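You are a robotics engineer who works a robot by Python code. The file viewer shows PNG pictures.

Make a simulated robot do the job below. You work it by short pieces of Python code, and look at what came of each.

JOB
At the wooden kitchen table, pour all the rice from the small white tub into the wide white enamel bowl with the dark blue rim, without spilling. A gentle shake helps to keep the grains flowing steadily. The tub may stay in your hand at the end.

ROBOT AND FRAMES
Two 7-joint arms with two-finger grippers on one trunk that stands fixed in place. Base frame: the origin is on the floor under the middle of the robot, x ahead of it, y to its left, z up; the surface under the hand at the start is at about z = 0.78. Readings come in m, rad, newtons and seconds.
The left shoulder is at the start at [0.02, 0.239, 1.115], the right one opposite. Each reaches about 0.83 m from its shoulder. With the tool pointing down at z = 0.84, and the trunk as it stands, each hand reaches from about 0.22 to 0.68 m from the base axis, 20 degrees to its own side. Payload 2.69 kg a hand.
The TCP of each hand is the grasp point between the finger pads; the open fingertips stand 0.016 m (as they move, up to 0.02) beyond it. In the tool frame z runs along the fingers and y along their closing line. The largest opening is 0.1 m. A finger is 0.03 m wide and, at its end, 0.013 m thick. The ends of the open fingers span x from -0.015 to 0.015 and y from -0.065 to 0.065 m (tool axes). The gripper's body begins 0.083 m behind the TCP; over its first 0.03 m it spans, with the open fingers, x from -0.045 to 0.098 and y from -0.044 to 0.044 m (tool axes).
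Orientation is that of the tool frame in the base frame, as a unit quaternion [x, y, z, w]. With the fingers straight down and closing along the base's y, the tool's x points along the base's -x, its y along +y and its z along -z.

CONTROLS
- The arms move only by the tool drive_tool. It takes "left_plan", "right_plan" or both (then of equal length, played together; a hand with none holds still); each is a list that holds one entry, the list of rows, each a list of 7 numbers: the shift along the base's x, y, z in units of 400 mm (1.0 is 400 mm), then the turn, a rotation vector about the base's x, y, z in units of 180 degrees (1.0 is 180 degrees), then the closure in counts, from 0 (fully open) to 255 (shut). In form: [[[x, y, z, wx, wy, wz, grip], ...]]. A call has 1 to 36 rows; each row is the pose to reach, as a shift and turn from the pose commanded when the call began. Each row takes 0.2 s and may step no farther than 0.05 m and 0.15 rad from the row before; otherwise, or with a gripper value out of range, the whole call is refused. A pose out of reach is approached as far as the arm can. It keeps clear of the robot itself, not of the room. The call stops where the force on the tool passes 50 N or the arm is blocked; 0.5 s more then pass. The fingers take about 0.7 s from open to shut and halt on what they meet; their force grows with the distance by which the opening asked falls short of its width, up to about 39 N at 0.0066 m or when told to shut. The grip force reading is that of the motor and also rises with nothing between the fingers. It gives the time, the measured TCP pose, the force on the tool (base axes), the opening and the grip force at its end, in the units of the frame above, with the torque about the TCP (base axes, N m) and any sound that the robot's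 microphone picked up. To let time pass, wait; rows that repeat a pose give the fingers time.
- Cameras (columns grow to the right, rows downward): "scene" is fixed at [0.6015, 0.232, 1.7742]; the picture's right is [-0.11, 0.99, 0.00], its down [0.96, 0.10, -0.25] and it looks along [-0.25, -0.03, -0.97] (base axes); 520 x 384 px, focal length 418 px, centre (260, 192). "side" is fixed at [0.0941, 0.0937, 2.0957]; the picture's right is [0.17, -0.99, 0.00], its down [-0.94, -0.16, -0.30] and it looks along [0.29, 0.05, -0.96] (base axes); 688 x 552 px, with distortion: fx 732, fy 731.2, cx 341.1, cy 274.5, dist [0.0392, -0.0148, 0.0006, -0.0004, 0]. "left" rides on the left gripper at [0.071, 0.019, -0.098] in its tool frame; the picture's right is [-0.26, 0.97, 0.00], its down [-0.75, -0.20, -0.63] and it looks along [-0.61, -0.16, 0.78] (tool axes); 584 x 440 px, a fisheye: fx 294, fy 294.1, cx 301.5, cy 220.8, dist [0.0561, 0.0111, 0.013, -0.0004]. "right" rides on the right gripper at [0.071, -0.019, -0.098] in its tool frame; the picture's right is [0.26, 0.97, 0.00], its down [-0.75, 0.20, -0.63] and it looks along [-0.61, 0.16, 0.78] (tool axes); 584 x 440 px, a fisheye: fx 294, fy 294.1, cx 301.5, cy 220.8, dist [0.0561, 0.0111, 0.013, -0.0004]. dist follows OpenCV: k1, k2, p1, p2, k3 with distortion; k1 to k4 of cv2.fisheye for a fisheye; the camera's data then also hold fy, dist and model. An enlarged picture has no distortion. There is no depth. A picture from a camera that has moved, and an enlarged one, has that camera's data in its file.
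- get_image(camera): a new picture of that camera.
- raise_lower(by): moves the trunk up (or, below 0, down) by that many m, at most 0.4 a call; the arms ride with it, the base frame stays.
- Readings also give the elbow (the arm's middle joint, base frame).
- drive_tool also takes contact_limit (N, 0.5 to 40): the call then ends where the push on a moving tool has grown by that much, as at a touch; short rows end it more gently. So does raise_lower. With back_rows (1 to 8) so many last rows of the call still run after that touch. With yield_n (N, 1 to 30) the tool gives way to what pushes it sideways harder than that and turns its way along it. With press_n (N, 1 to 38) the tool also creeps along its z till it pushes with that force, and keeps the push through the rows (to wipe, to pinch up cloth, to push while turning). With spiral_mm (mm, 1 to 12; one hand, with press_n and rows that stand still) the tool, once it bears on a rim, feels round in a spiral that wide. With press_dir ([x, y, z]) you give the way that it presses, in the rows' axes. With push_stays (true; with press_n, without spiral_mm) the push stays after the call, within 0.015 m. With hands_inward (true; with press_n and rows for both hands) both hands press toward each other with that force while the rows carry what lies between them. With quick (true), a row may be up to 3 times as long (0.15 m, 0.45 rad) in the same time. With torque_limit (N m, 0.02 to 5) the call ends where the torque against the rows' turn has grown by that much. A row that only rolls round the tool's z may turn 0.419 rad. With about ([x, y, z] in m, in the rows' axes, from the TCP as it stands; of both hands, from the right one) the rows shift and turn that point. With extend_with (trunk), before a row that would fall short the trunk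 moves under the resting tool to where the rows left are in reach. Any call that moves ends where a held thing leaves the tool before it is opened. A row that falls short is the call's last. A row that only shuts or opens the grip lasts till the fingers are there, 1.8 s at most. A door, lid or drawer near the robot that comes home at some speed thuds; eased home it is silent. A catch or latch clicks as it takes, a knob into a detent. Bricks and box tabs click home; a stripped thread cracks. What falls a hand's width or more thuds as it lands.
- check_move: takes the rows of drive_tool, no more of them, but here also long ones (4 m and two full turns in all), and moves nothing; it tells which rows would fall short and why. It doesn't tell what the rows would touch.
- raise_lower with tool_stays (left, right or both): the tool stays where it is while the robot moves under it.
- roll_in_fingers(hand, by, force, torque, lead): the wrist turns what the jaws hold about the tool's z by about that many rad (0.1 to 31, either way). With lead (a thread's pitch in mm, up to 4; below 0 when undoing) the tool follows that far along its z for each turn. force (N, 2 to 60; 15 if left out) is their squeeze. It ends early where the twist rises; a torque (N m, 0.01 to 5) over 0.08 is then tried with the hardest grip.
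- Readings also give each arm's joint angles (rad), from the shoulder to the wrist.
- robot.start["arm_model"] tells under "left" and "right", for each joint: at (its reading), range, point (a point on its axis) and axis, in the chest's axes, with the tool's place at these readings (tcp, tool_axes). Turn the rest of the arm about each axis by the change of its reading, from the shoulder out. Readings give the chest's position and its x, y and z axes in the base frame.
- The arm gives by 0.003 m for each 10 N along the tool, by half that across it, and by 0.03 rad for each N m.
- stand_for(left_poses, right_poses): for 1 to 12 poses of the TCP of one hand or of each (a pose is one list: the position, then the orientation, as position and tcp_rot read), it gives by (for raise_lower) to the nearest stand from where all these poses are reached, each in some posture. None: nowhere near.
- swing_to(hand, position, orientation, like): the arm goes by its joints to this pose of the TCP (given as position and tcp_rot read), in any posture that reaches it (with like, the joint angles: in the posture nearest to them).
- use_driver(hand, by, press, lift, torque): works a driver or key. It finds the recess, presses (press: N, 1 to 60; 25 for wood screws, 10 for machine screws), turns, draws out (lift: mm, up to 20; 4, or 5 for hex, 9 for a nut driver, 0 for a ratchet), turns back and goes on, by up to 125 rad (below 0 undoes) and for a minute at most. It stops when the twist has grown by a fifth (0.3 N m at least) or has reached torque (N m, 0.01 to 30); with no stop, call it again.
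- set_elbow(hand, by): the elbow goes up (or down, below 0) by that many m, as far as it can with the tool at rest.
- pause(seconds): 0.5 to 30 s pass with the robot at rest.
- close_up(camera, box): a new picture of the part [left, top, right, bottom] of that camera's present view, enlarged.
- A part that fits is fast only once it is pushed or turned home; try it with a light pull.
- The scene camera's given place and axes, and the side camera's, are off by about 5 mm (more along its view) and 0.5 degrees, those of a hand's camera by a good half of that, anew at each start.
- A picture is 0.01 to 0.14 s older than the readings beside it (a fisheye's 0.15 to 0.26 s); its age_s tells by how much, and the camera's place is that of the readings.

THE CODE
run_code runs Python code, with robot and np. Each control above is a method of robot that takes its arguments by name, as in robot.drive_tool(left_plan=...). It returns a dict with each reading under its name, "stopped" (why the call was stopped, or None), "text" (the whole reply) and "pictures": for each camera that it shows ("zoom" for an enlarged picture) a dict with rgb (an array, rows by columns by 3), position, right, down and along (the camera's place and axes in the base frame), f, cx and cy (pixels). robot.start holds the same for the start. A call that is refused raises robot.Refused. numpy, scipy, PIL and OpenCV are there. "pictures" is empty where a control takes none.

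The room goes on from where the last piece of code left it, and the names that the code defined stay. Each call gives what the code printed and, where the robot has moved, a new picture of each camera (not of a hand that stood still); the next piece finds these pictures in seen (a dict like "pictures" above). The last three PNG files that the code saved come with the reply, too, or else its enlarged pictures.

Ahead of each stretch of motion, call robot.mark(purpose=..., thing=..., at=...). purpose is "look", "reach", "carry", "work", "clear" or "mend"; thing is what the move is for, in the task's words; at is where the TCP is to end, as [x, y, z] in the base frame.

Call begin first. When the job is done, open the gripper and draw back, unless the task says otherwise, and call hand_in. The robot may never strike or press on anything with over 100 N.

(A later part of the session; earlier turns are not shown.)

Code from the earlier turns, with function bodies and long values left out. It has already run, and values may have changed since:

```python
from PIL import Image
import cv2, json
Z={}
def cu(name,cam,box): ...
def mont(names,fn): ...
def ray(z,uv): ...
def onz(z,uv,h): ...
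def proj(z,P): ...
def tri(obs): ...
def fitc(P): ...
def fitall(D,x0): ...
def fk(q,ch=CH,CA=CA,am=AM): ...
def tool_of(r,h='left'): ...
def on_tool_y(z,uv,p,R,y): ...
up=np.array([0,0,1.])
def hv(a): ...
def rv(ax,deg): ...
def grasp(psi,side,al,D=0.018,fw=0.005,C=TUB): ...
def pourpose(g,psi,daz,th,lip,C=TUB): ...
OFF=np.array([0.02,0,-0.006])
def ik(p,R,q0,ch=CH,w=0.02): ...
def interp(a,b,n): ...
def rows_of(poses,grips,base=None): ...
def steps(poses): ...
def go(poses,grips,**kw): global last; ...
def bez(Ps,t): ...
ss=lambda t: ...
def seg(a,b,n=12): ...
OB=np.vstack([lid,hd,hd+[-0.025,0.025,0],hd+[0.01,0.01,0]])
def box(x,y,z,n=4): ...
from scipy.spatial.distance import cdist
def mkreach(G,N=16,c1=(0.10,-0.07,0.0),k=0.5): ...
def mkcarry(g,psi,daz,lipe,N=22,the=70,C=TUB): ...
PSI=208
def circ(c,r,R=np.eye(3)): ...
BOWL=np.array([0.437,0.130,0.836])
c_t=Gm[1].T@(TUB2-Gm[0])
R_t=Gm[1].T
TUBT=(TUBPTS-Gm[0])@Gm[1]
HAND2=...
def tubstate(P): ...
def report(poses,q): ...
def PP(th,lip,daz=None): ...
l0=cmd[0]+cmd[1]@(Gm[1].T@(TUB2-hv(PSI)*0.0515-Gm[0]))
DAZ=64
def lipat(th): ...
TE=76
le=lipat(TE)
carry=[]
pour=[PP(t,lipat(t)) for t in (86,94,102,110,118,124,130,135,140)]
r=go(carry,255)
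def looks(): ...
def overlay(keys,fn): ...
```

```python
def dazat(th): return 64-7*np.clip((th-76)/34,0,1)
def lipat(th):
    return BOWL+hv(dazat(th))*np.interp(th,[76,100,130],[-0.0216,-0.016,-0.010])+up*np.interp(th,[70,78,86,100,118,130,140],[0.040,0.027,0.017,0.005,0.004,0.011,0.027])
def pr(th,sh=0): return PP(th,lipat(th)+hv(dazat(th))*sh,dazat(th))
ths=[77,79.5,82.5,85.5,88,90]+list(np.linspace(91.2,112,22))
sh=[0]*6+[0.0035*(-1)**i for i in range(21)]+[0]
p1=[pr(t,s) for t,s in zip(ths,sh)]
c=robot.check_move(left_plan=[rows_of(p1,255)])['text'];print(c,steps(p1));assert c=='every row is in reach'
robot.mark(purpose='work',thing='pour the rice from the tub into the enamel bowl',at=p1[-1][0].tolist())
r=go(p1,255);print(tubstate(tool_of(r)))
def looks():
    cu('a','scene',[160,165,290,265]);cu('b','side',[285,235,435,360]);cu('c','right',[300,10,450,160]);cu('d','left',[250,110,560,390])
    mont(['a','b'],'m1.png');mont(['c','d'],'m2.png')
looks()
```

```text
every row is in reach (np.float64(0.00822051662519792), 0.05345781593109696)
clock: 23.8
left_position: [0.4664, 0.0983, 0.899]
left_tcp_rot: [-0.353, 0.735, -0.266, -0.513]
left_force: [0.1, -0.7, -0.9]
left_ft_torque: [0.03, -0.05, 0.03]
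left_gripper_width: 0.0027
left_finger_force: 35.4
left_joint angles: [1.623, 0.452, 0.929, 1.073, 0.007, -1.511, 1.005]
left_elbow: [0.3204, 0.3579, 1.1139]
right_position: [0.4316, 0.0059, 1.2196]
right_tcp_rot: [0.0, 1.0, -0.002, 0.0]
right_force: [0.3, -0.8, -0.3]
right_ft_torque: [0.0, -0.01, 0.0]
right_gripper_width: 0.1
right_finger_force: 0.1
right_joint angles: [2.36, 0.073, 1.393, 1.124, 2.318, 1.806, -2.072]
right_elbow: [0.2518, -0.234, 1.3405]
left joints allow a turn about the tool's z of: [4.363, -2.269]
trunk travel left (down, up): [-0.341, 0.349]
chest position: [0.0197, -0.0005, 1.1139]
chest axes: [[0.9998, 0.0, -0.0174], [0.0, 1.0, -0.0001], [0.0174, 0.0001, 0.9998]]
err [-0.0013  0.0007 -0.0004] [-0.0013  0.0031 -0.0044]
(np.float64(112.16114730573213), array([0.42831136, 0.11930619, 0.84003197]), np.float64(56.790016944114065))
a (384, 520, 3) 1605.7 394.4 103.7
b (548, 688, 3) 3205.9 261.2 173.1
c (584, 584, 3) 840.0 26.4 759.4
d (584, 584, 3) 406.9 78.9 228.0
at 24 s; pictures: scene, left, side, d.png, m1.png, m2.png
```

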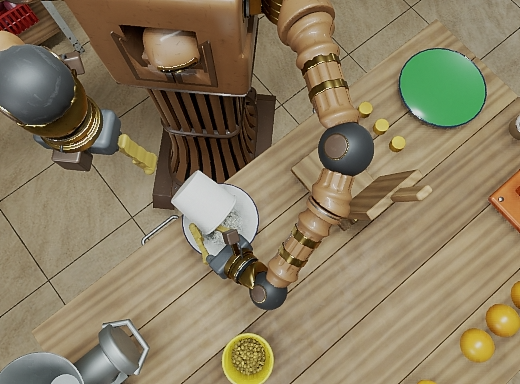

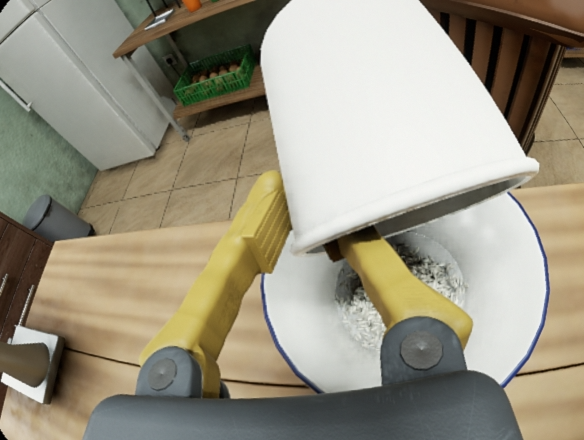

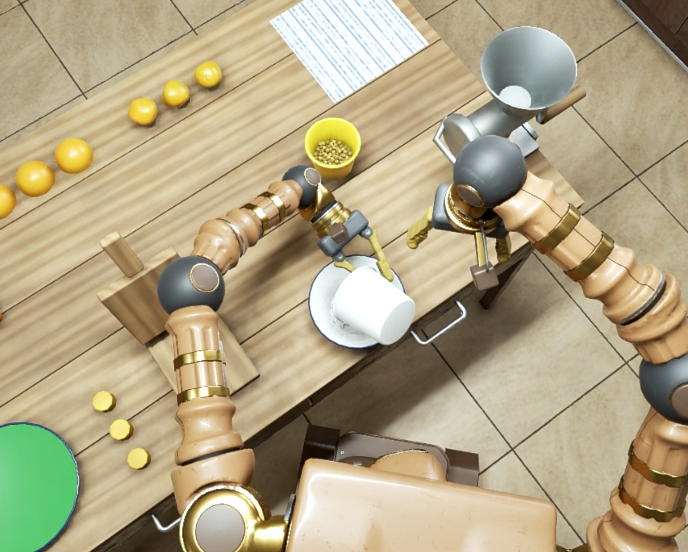

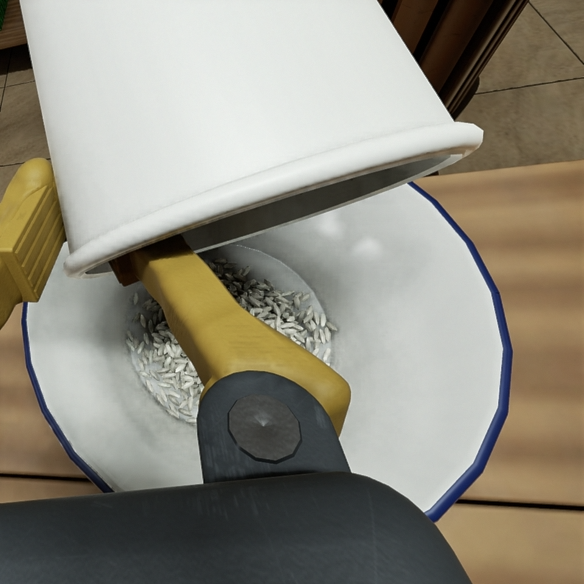

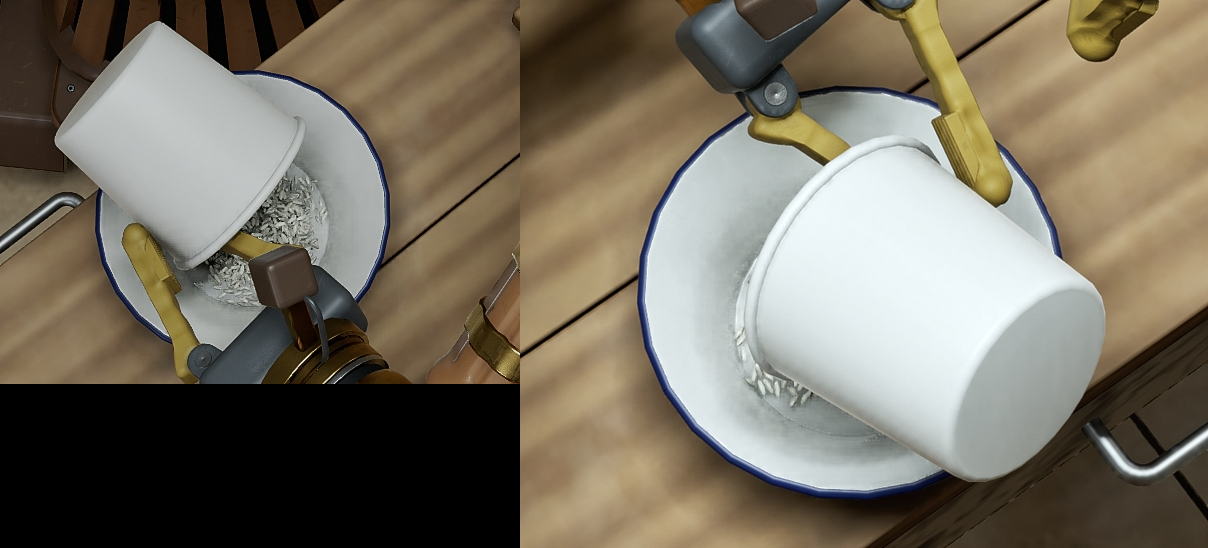

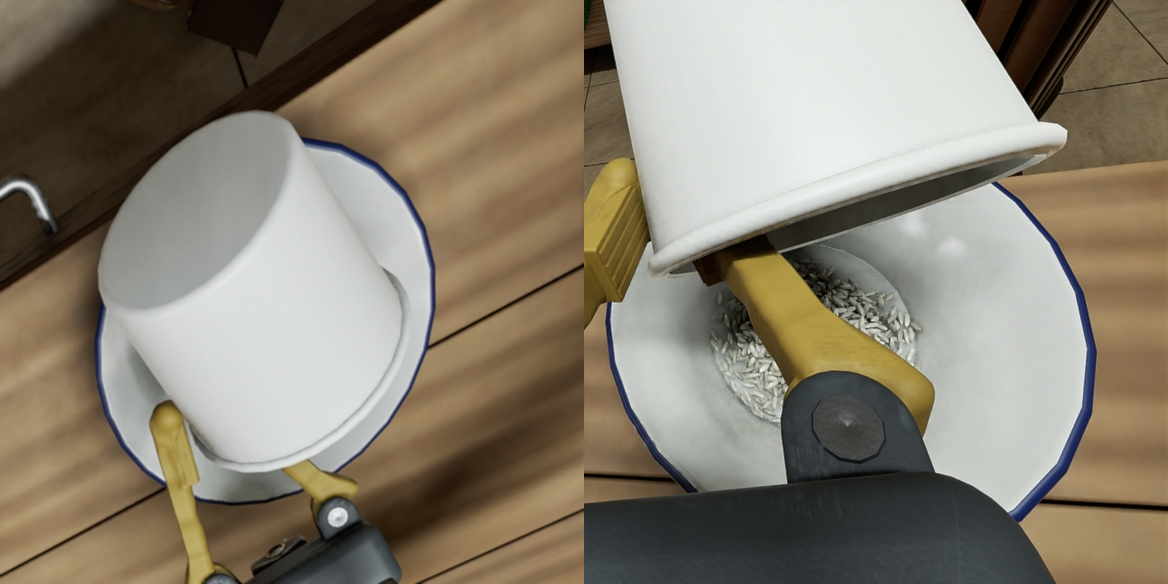

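```python
ths=list(np.linspace(113.5,130,12))+[130]*4
sh=[0.0035*(-1)**i for i in range(15)]+[0]
p2=[pr(t,s) for t,s in zip(ths,sh)]
report(p2[::2],np.array(last['left_joint angles']))
c=robot.check_move(left_plan=[rows_of(p2,255)])['text'];print(c,steps(p2));assert c=='every row is in reach'
robot.mark(purpose='work',thing='pour the rice from the tub into the enamel bowl',at=p2[-1][0].tolist())
r=go(p2,255);print(tubstate(tool_of(r)))
looks()
```

```text
th 113.5 lip [-0.005 -0.008  0.004] tub-bowl 0.040 hand-bowl 0.045 hand-press 0.180 fore-press 0.110 right 0.201 [ 1.6   0.45  0.93  1.05  0.02 -1.54  1.  ] 0.0
th 116.5 lip [-0.005 -0.008  0.004] tub-bowl 0.043 hand-bowl 0.039 hand-press 0.179 fore-press 0.105 right 0.208 [ 1.57  0.45  0.95  1.    0.05 -1.59  0.99] 0.0
th 119.5 lip [-0.005 -0.007  0.005] tub-bowl 0.048 hand-bowl 0.035 hand-press 0.177 fore-press 0.101 right 0.215 [ 1.53  0.44  0.97  0.95  0.08 -1.65  0.98] 0.0
th 122.5 lip [-0.004 -0.007  0.007] tub-bowl 0.049 hand-bowl 0.032 hand-press 0.178 fore-press 0.099 right 0.222 [ 1.5   0.43  0.98  0.9   0.1  -1.7   0.98] 0.0
th 125.5 lip [-0.004 -0.006  0.008] tub-bowl 0.049 hand-bowl 0.029 hand-press 0.178 fore-press 0.098 right 0.229 [ 1.46  0.41  1.    0.84  0.13 -1.76  0.97] 0.0
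th 128.5 lip [-0.004 -0.006  0.01 ] tub-bowl 0.050 hand-bowl 0.027 hand-press 0.178 fore-press 0.098 right 0.236 [ 1.43  0.39  1.02  0.78  0.16 -1.81  0.98] 0.0
th 130.0 lip [-0.004 -0.005  0.011] tub-bowl 0.050 hand-bowl 0.025 hand-press 0.178 fore-press 0.099 right 0.240 [ 1.41  0.39  1.03  0.75  0.18 -1.84  0.98] 0.0
th 130.0 lip [-0.004 -0.005  0.011] tub-bowl 0.050 hand-bowl 0.025 hand-press 0.178 fore-press 0.099 right 0.240 [ 1.41  0.39  1.03  0.75  0.18 -1.84  0.98] 0.0
every row is in reach (np.float64(0.008846823445004252), 0.026179938779915254)
clock: 28.3
left_position: [0.4785, 0.1166, 0.9025]
left_tcp_rot: [-0.307, 0.647, -0.329, -0.616]
left_force: [0.6, 0.5, -0.3]
left_ft_torque: [0.0, -0.01, -0.01]
left_gripper_width: 0.0027
left_finger_force: 35.3
left_joint angles: [1.421, 0.375, 1.019, 0.738, 0.18, -1.845, 0.97]
left_elbow: [0.3217, 0.3323, 1.0556]
right_position: [0.4315, 0.0057, 1.2196]
right_tcp_rot: [0.0, 1.0, -0.001, 0.0]
right_force: [0.1, -0.5, -0.6]
right_ft_torque: [-0.02, -0.02, -0.02]
right_gripper_width: 0.1
right_finger_force: 0.1
right_joint angles: [2.36, 0.073, 1.393, 1.124, 2.318, 1.808, -2.072]
right_elbow: [0.2518, -0.234, 1.3405]
left joints allow a turn about the tool's z of: [4.189, -2.094]
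trunk travel left (down, up): [-0.341, 0.349]
chest position: [0.0196, -0.0008, 1.1139]
chest axes: [[0.9998, 0.0, -0.0173], [0.0, 1.0, 0.0001], [0.0173, -0.0001, 0.9998]]
err [-0.001   0.0008  0.0003] [ 0.0012  0.0048 -0.0011]
(np.float64(130.09306302810393), array([0.43056439, 0.12234115, 0.84754442]), np.float64(57.16544525185866))
a (384, 520, 3) 1605.7 394.4 103.7
b (548, 688, 3) 3205.9 261.2 173.1
c (584, 584, 3) 840.0 26.4 759.4
d (584, 584, 3) 406.9 78.9 228.0
at 28 s; pictures: scene, left, side, d.png, m1.png, m2.png
```

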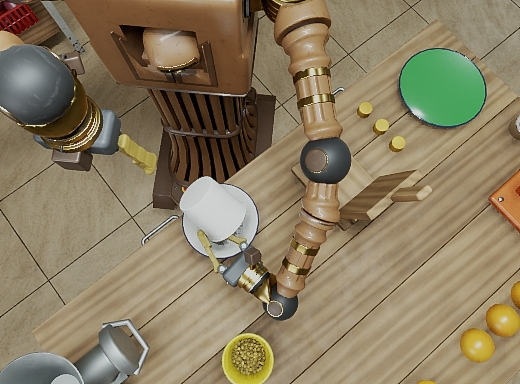

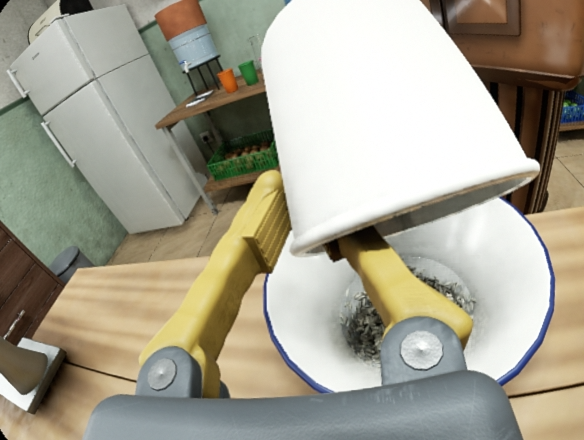

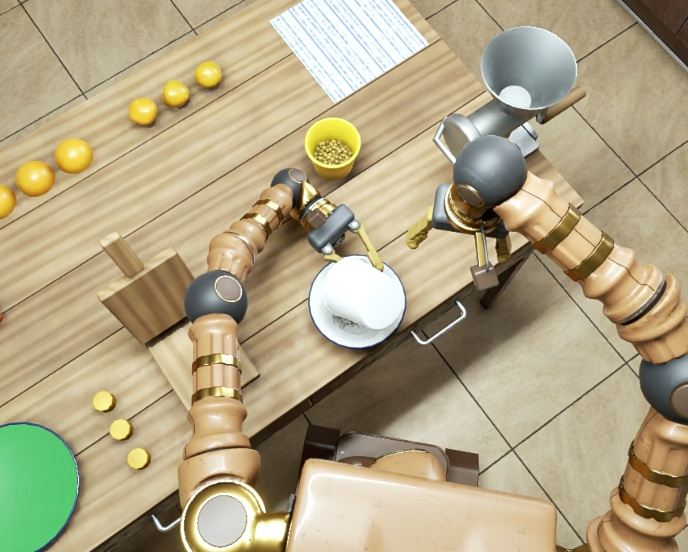

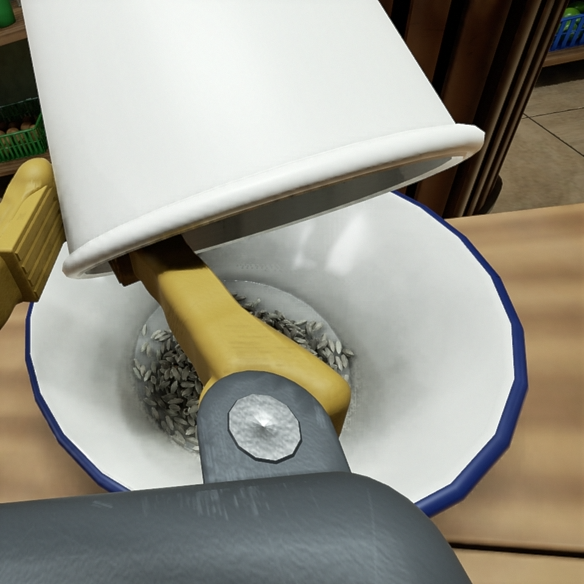

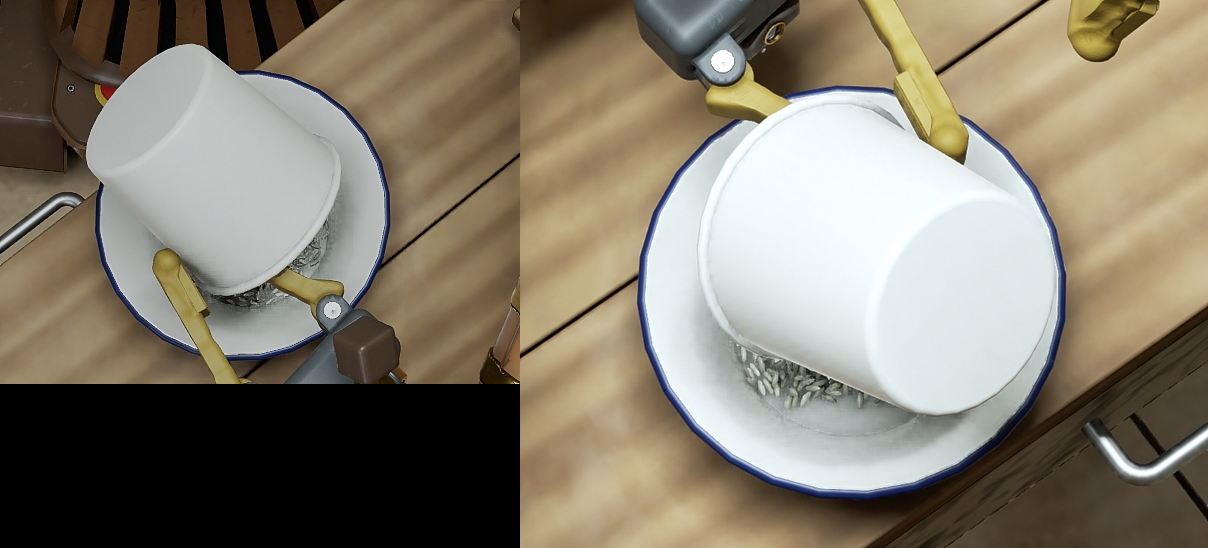

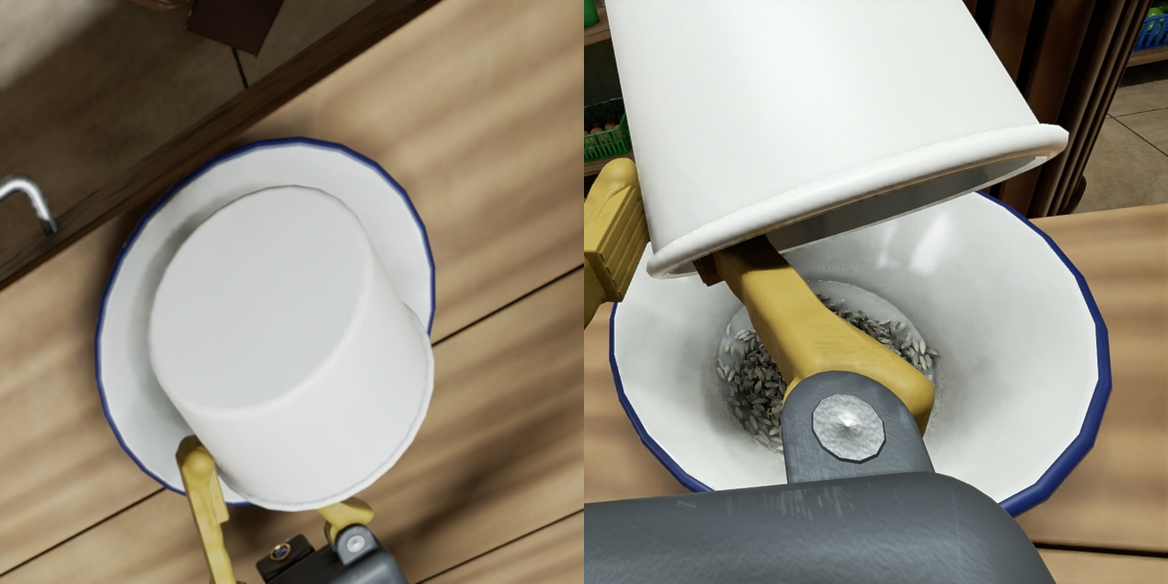

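```python
ls=lipat(130);lend=l0+np.array([-0.005,-0.035,0.005]);back=[]
for t in np.linspace(0,1,27)[1:]:
    u=ss(t);th=130*(1-u);v=np.clip((u-0.15)/0.85,0,1)**1.5
    lip=ls+(lend-ls)*v
    lip[2]=bez([ls[2],ls[2]+0.03,lend[2]+0.025,lend[2]],u)
    back.append(PP(th,lip,57+(35-57)*v))
print(steps(back));report(back,np.array(last['left_joint angles']))
YEL=np.vstack([circ(np.array([0.721,0.224,0.868-h]),0.05) for h in (0,0.03,0.06)])
print('yellow',min(cdist(np.vstack([TUBT,HAND2])@P[1].T+P[0],YEL).min() for P in back))
print(robot.check_move(left_plan=[rows_of(back,255)])['text'])
```

```text
(np.float64(0.020990577386567292), 0.13320753647581193)
th 129.4 lip [-0.005 -0.008  0.011] tub-bowl 0.051 hand-bowl 0.025 hand-press 0.178 fore-press 0.099 right 0.236 [ 1.43  0.39  1.01  0.78  0.18 -1.82  0.97] 0.0
th 127.8 lip [-0.005 -0.008  0.013] tub-bowl 0.052 hand-bowl 0.028 hand-press 0.178 fore-press 0.098 right 0.231 [ 1.45  0.4   1.    0.82  0.16 -1.78  0.97] 0.0
th 125.2 lip [-0.005 -0.008  0.015] tub-bowl 0.053 hand-bowl 0.035 hand-press 0.178 fore-press 0.099 right 0.221 [ 1.49  0.42  0.99  0.88  0.14 -1.74  0.98] 0.0
th 121.7 lip [-0.005 -0.008  0.017] tub-bowl 0.055 hand-bowl 0.044 hand-press 0.177 fore-press 0.101 right 0.209 [ 1.54  0.44  0.97  0.95  0.11 -1.67  0.99] 0.0
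th 117.4 lip [-0.005 -0.008  0.021] tub-bowl 0.058 hand-bowl 0.055 hand-press 0.179 fore-press 0.108 right 0.195 [ 1.6   0.46  0.95  1.03  0.07 -1.6   1.01] 0.0
th 112.4 lip [-0.005 -0.008  0.026] tub-bowl 0.058 hand-bowl 0.068 hand-press 0.181 fore-press 0.120 right 0.179 [ 1.66  0.47  0.93  1.11  0.03 -1.52  1.04] 0.0
th 106.8 lip [-0.004 -0.007  0.032] tub-bowl 0.059 hand-bowl 0.073 hand-press 0.183 fore-press 0.137 right 0.163 [ 1.74  0.47  0.9   1.18 -0.02 -1.45  1.08] 0.0
th 100.7 lip [ 0.    -0.002  0.039] tub-bowl 0.060 hand-bowl 0.077 hand-press 0.189 fore-press 0.151 right 0.147 [ 1.81  0.46  0.87  1.23 -0.07 -1.4   1.12] 0.0
th  94.1 lip [0.007 0.004 0.047] tub-bowl 0.060 hand-bowl 0.083 hand-press 0.199 fore-press 0.165 right 0.129 [ 1.88  0.45  0.83  1.27 -0.13 -1.35  1.16] 0.0
th  87.1 lip [0.015 0.013 0.055] tub-bowl 0.058 hand-bowl 0.088 hand-press 0.205 fore-press 0.183 right 0.113 [ 1.96  0.42  0.8   1.3  -0.19 -1.32  1.2 ] 0.0
th  79.9 lip [0.025 0.024 0.064] tub-bowl 0.058 hand-bowl 0.092 hand-press 0.211 fore-press 0.203 right 0.101 [ 2.02  0.39  0.76  1.32 -0.26 -1.3   1.23] 0.0
th  72.5 lip [0.037 0.037 0.073] tub-bowl 0.064 hand-bowl 0.097 hand-press 0.219 fore-press 0.223 right 0.093 [ 2.08  0.35  0.72  1.34 -0.32 -1.28  1.26] 0.0
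th  65.0 lip [0.05  0.051 0.082] tub-bowl 0.070 hand-bowl 0.100 hand-press 0.223 fore-press 0.241 right 0.090 [ 2.14  0.31  0.69  1.35 -0.39 -1.25  1.28] 0.0
th  57.5 lip [0.064 0.066 0.09 ] tub-bowl 0.073 hand-bowl 0.103 hand-press 0.223 fore-press 0.258 right 0.092 [ 2.19  0.27  0.65  1.37 -0.47 -1.22  1.3 ] 0.0
th  50.1 lip [0.079 0.082 0.097] tub-bowl 0.063 hand-bowl 0.105 hand-press 0.223 fore-press 0.273 right 0.091 [ 2.23  0.24  0.6   1.4  -0.54 -1.18  1.32] 0.0
th  42.9 lip [0.095 0.099 0.103] tub-bowl 0.043 hand-bowl 0.107 hand-press 0.221 fore-press 0.284 right 0.080 [ 2.26  0.21  0.56  1.42 -0.62 -1.13  1.33] 0.0
th  35.9 lip [0.111 0.116 0.108] tub-bowl 0.033 hand-bowl 0.105 hand-press 0.217 fore-press 0.292 right 0.070 [ 2.29  0.17  0.51  1.45 -0.7  -1.06  1.36] 0.0
th  29.3 lip [0.127 0.133 0.112] tub-bowl 0.046 hand-bowl 0.105 hand-press 0.210 fore-press 0.298 right 0.061 [ 2.31  0.14  0.45  1.48 -0.78 -0.99  1.39] 0.0
th  23.2 lip [0.142 0.149 0.114] tub-bowl 0.052 hand-bowl 0.109 hand-press 0.203 fore-press 0.300 right 0.060 [ 2.32  0.11  0.39  1.51 -0.87 -0.91  1.43] 0.0
th  17.6 lip [0.156 0.165 0.115] tub-bowl 0.052 hand-bowl 0.116 hand-press 0.197 fore-press 0.299 right 0.068 [ 2.33  0.08  0.33  1.54 -0.95 -0.82  1.48] 0.0
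th  12.6 lip [0.17  0.179 0.115] tub-bowl 0.059 hand-bowl 0.126 hand-press 0.191 fore-press 0.290 right 0.080 [ 2.32  0.04  0.27  1.56 -1.03 -0.74  1.54] 0.0
th   8.3 lip [0.181 0.191 0.115] tub-bowl 0.074 hand-bowl 0.119 hand-press 0.185 fore-press 0.281 right 0.096 [ 2.31 -0.    0.2   1.57 -1.11 -0.66  1.61] 0.0
th   4.8 lip [0.191 0.202 0.113] tub-bowl 0.090 hand-bowl 0.106 hand-press 0.181 fore-press 0.273 right 0.110 [ 2.3  -0.04  0.14  1.57 -1.18 -0.59  1.68] 0.0
th   2.2 lip [0.198 0.209 0.112] tub-bowl 0.104 hand-bowl 0.097 hand-press 0.178 fore-press 0.265 right 0.120 [ 2.29 -0.07  0.09  1.58 -1.24 -0.54  1.75] 0.0
th   0.6 lip [0.203 0.214 0.112] tub-bowl 0.113 hand-bowl 0.092 hand-press 0.175 fore-press 0.261 right 0.127 [ 2.27 -0.09  0.06  1.58 -1.28 -0.51  1.8 ] 0.0
th   0.0 lip [0.162 0.186 0.111] tub-bowl 0.116 hand-bowl 0.091 hand-press 0.174 fore-press 0.259 right 0.129 [ 2.27 -0.1   0.04  1.58 -1.3  -0.49  1.82] 0.0
yellow 0.032805038915107984
every row is in reach
at 28 s; pictures: scene, side
```

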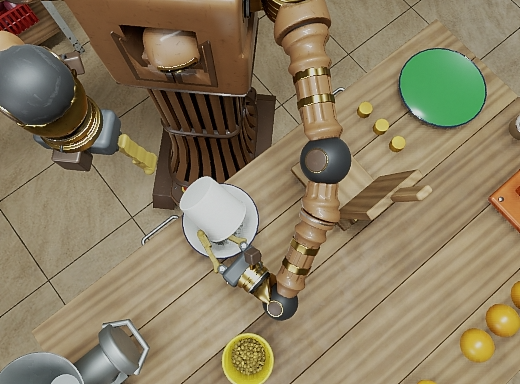

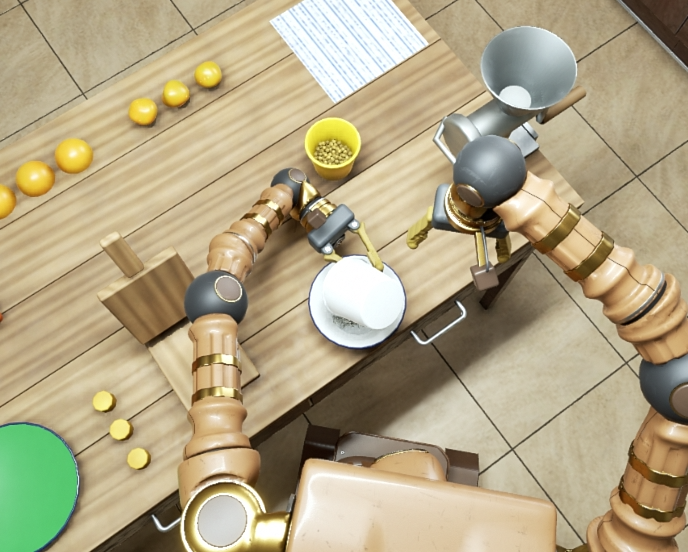

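```python
robot.mark(purpose='clear',thing='emptied white tub, away from the bowl',at=back[-1][0].tolist())
r=go(back,255)
cu('a','scene',[255,262,365,345]);cu('b','side',[285,235,435,360]);cu('c','right',[300,10,450,160]);cu('d','side',[205,130,325,230])
mont(['a','d'],'m1.png');mont(['b','c'],'m2.png')
cu('e','scene',[130,140,330,300]);cu('f','right',[220,0,480,220]);mont(['e','f'],'m3.png')
```

```text
clock: 34.2
left_position: [0.6188, 0.2769, 0.9279]
left_tcp_rot: [-0.266, 0.896, 0.143, 0.325]
left_force: [0.4, -0.3, -0.2]
left_ft_torque: [-0.01, -0.02, 0.02]
left_gripper_width: 0.0027
left_finger_force: 35.4
left_joint angles: [2.272, -0.077, 0.068, 1.576, -1.353, -0.518, 1.857]
left_elbow: [0.2848, 0.2131, 1.3039]
right_position: [0.4316, 0.0059, 1.2195]
right_tcp_rot: [0.0, 1.0, -0.002, 0.0]
right_force: [0.0, 0.5, 0.9]
right_ft_torque: [-0.01, 0.03, -0.02]
right_gripper_width: 0.1
right_finger_force: 0.1
right_joint angles: [2.358, 0.075, 1.391, 1.127, 2.316, 1.805, -2.072]
right_elbow: [0.2531, -0.2375, 1.3412]
left joints allow a turn about the tool's z of: [4.712, -1.396]
trunk travel left (down, up): [-0.341, 0.349]
chest position: [0.0193, -0.0, 1.1148]
chest axes: [[0.9998, 0.0, -0.0174], [0.0, 1.0, -0.0001], [0.0174, 0.0001, 0.9998]]
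err [-0.0017 -0.0015 -0.0001] [ 0.0016  0.0029 -0.0016]
a (384, 520, 3) 1934.6 28.7 -323.9
b (548, 688, 3) 3205.9 261.2 173.1
c (584, 584, 3) 840.0 26.4 759.4
d (548, 688, 3) 4008.6 759.9 791.3
e (384, 520, 3) 1003.6 332.0 124.8
f (584, 584, 3) 510.4 171.0 547.7
at 34 s; pictures: scene, left, side, e.png, f.png, m3.png
```

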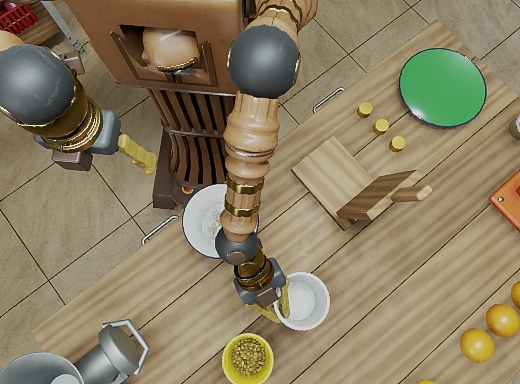

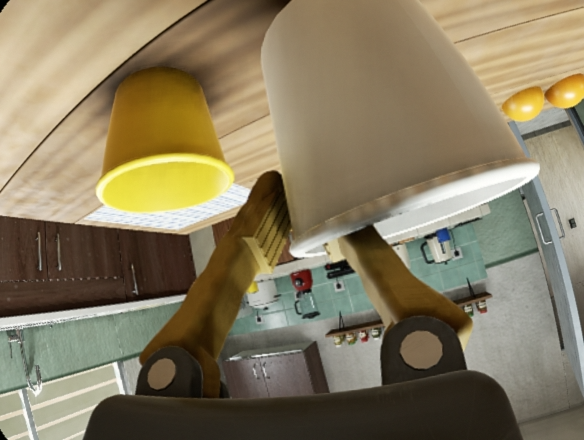

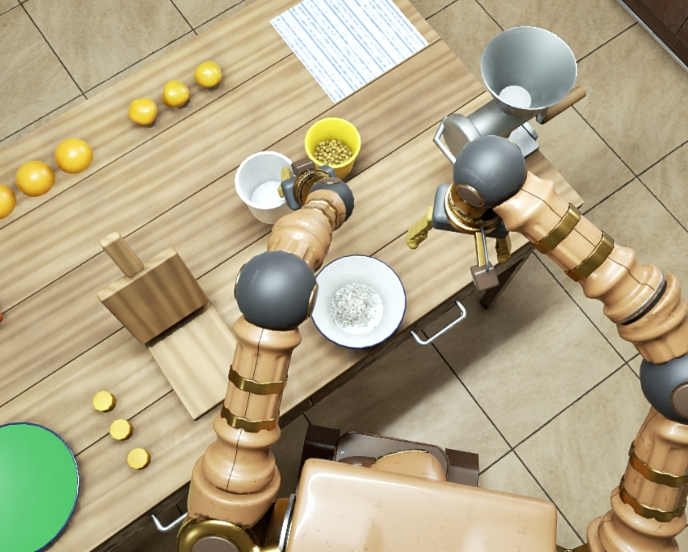

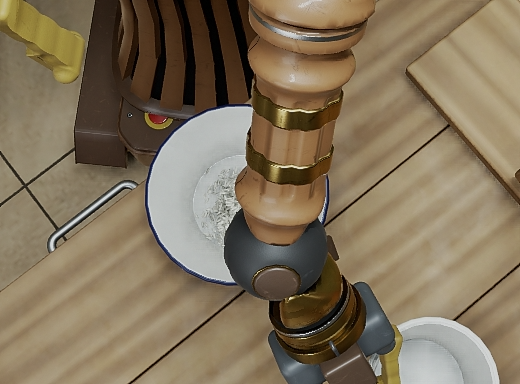

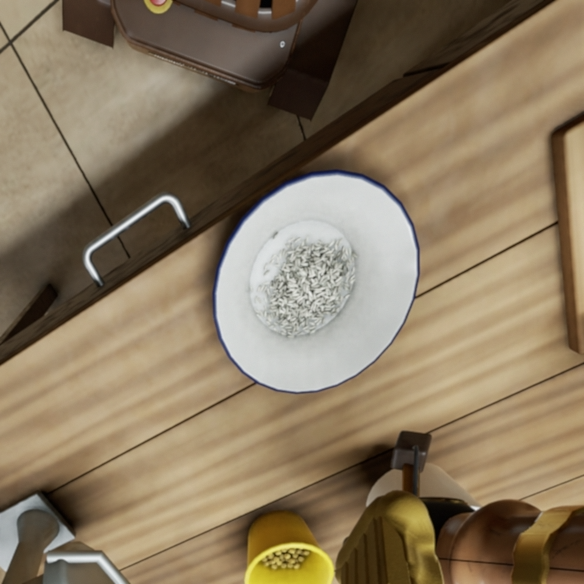

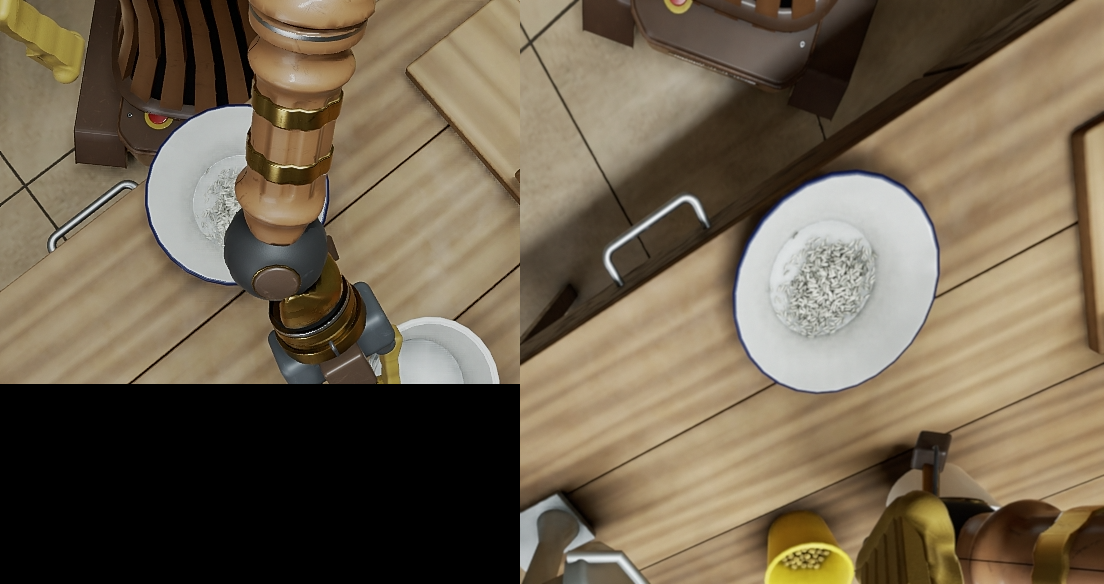

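View /workdir/runs/start0/m1.png

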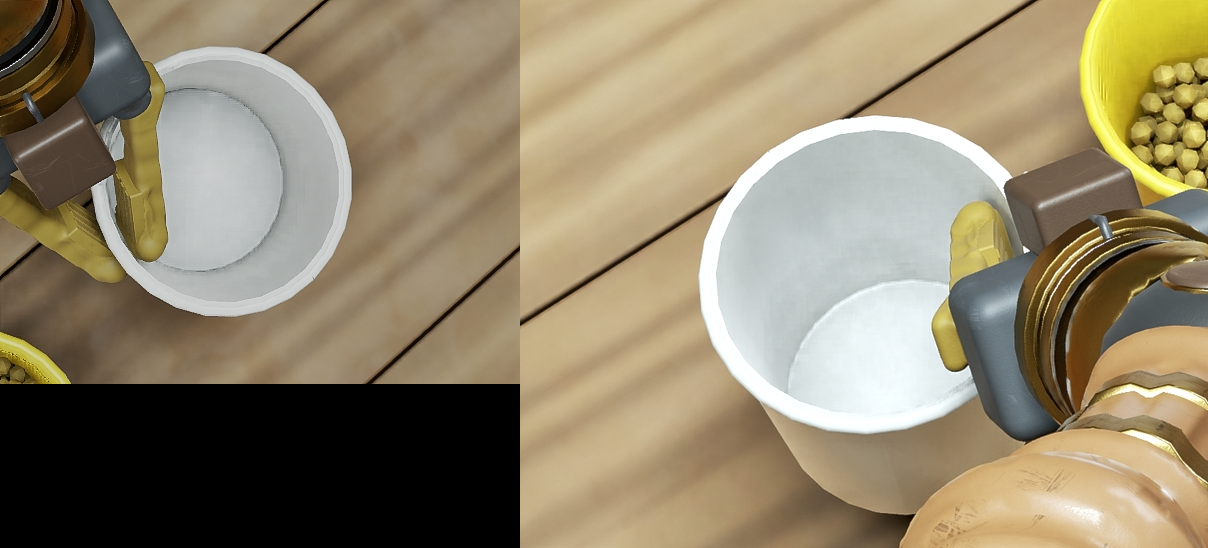

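View /workdir/runs/start0/m2.png

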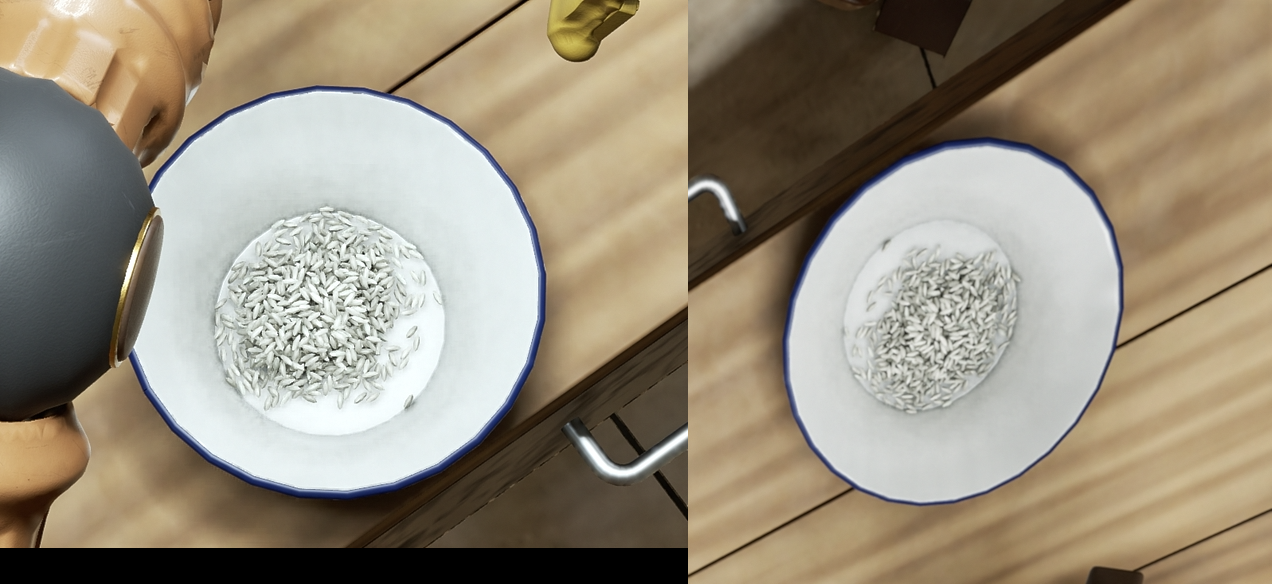

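```python
acc=[]
for i in range(4):
    z=robot.close_up(camera='scene',box=[262,276,312,314])['pictures']['zoom'];acc.append(z['rgb'].astype(float))
print(z['f'],z['cx'],z['cy'])
im=np.mean(acc,0).astype(np.uint8)
Image.fromarray(im).resize((1300,960),Image.LANCZOS).save('m1.png')
Image.fromarray(Z['a']['rgb'][90:200,70:190]).resize((960,880),Image.LANCZOS).save('m2.png')
```

```text
4225.6 -12.8 -848.8
at 34 s; pictures: m1.png, m2.png
```

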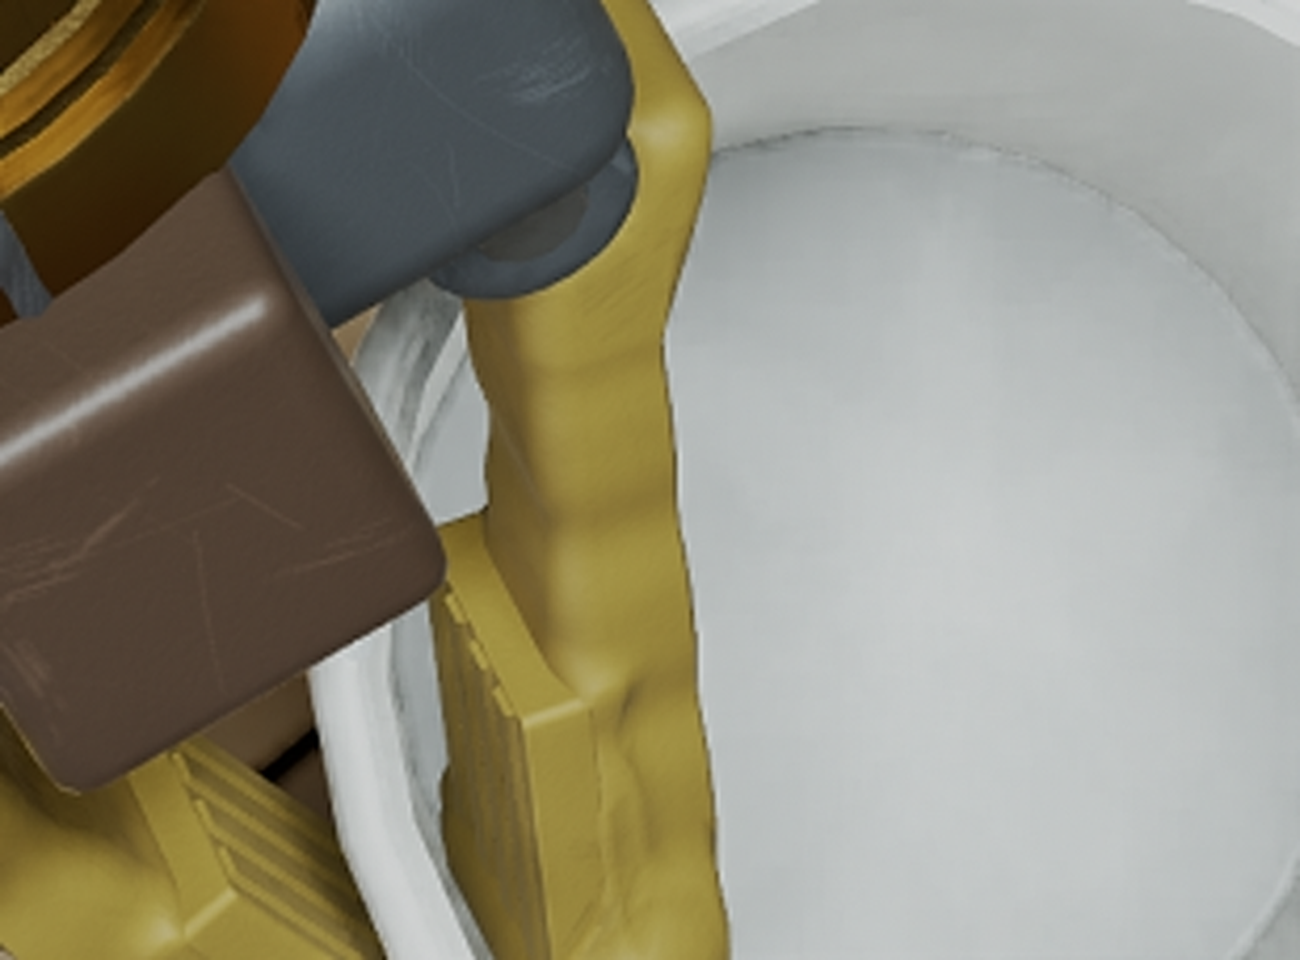

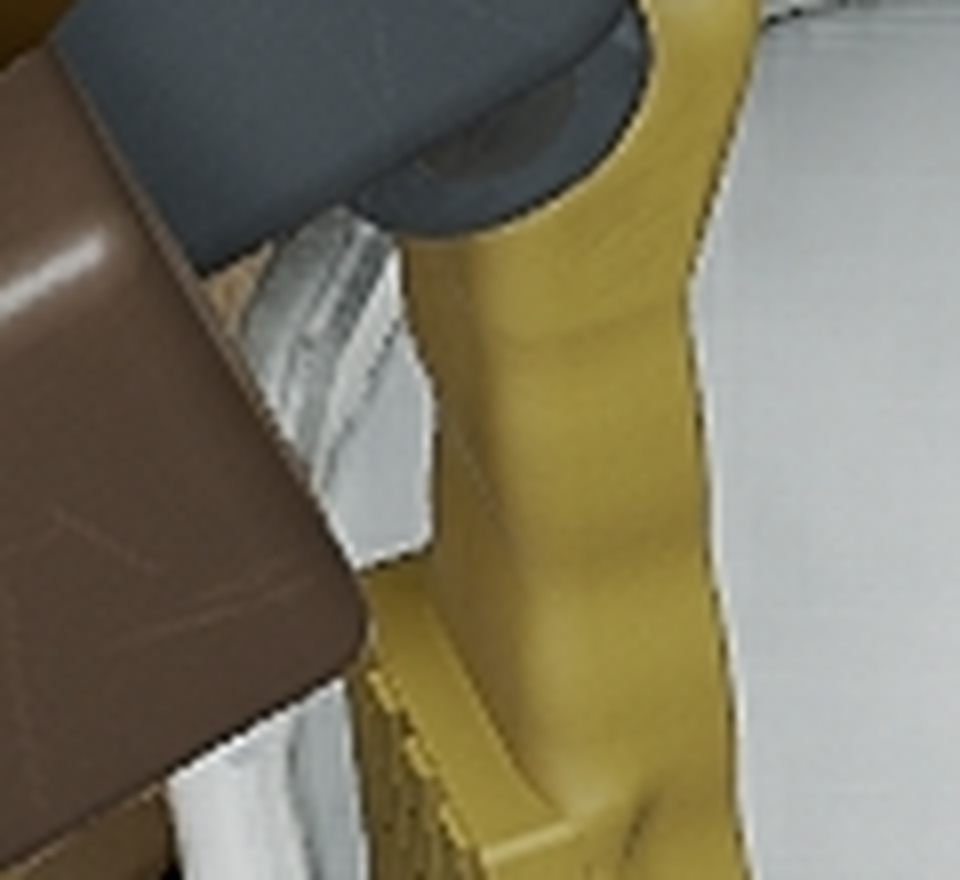

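Request:
hand_in()

```text
Handed in.
```

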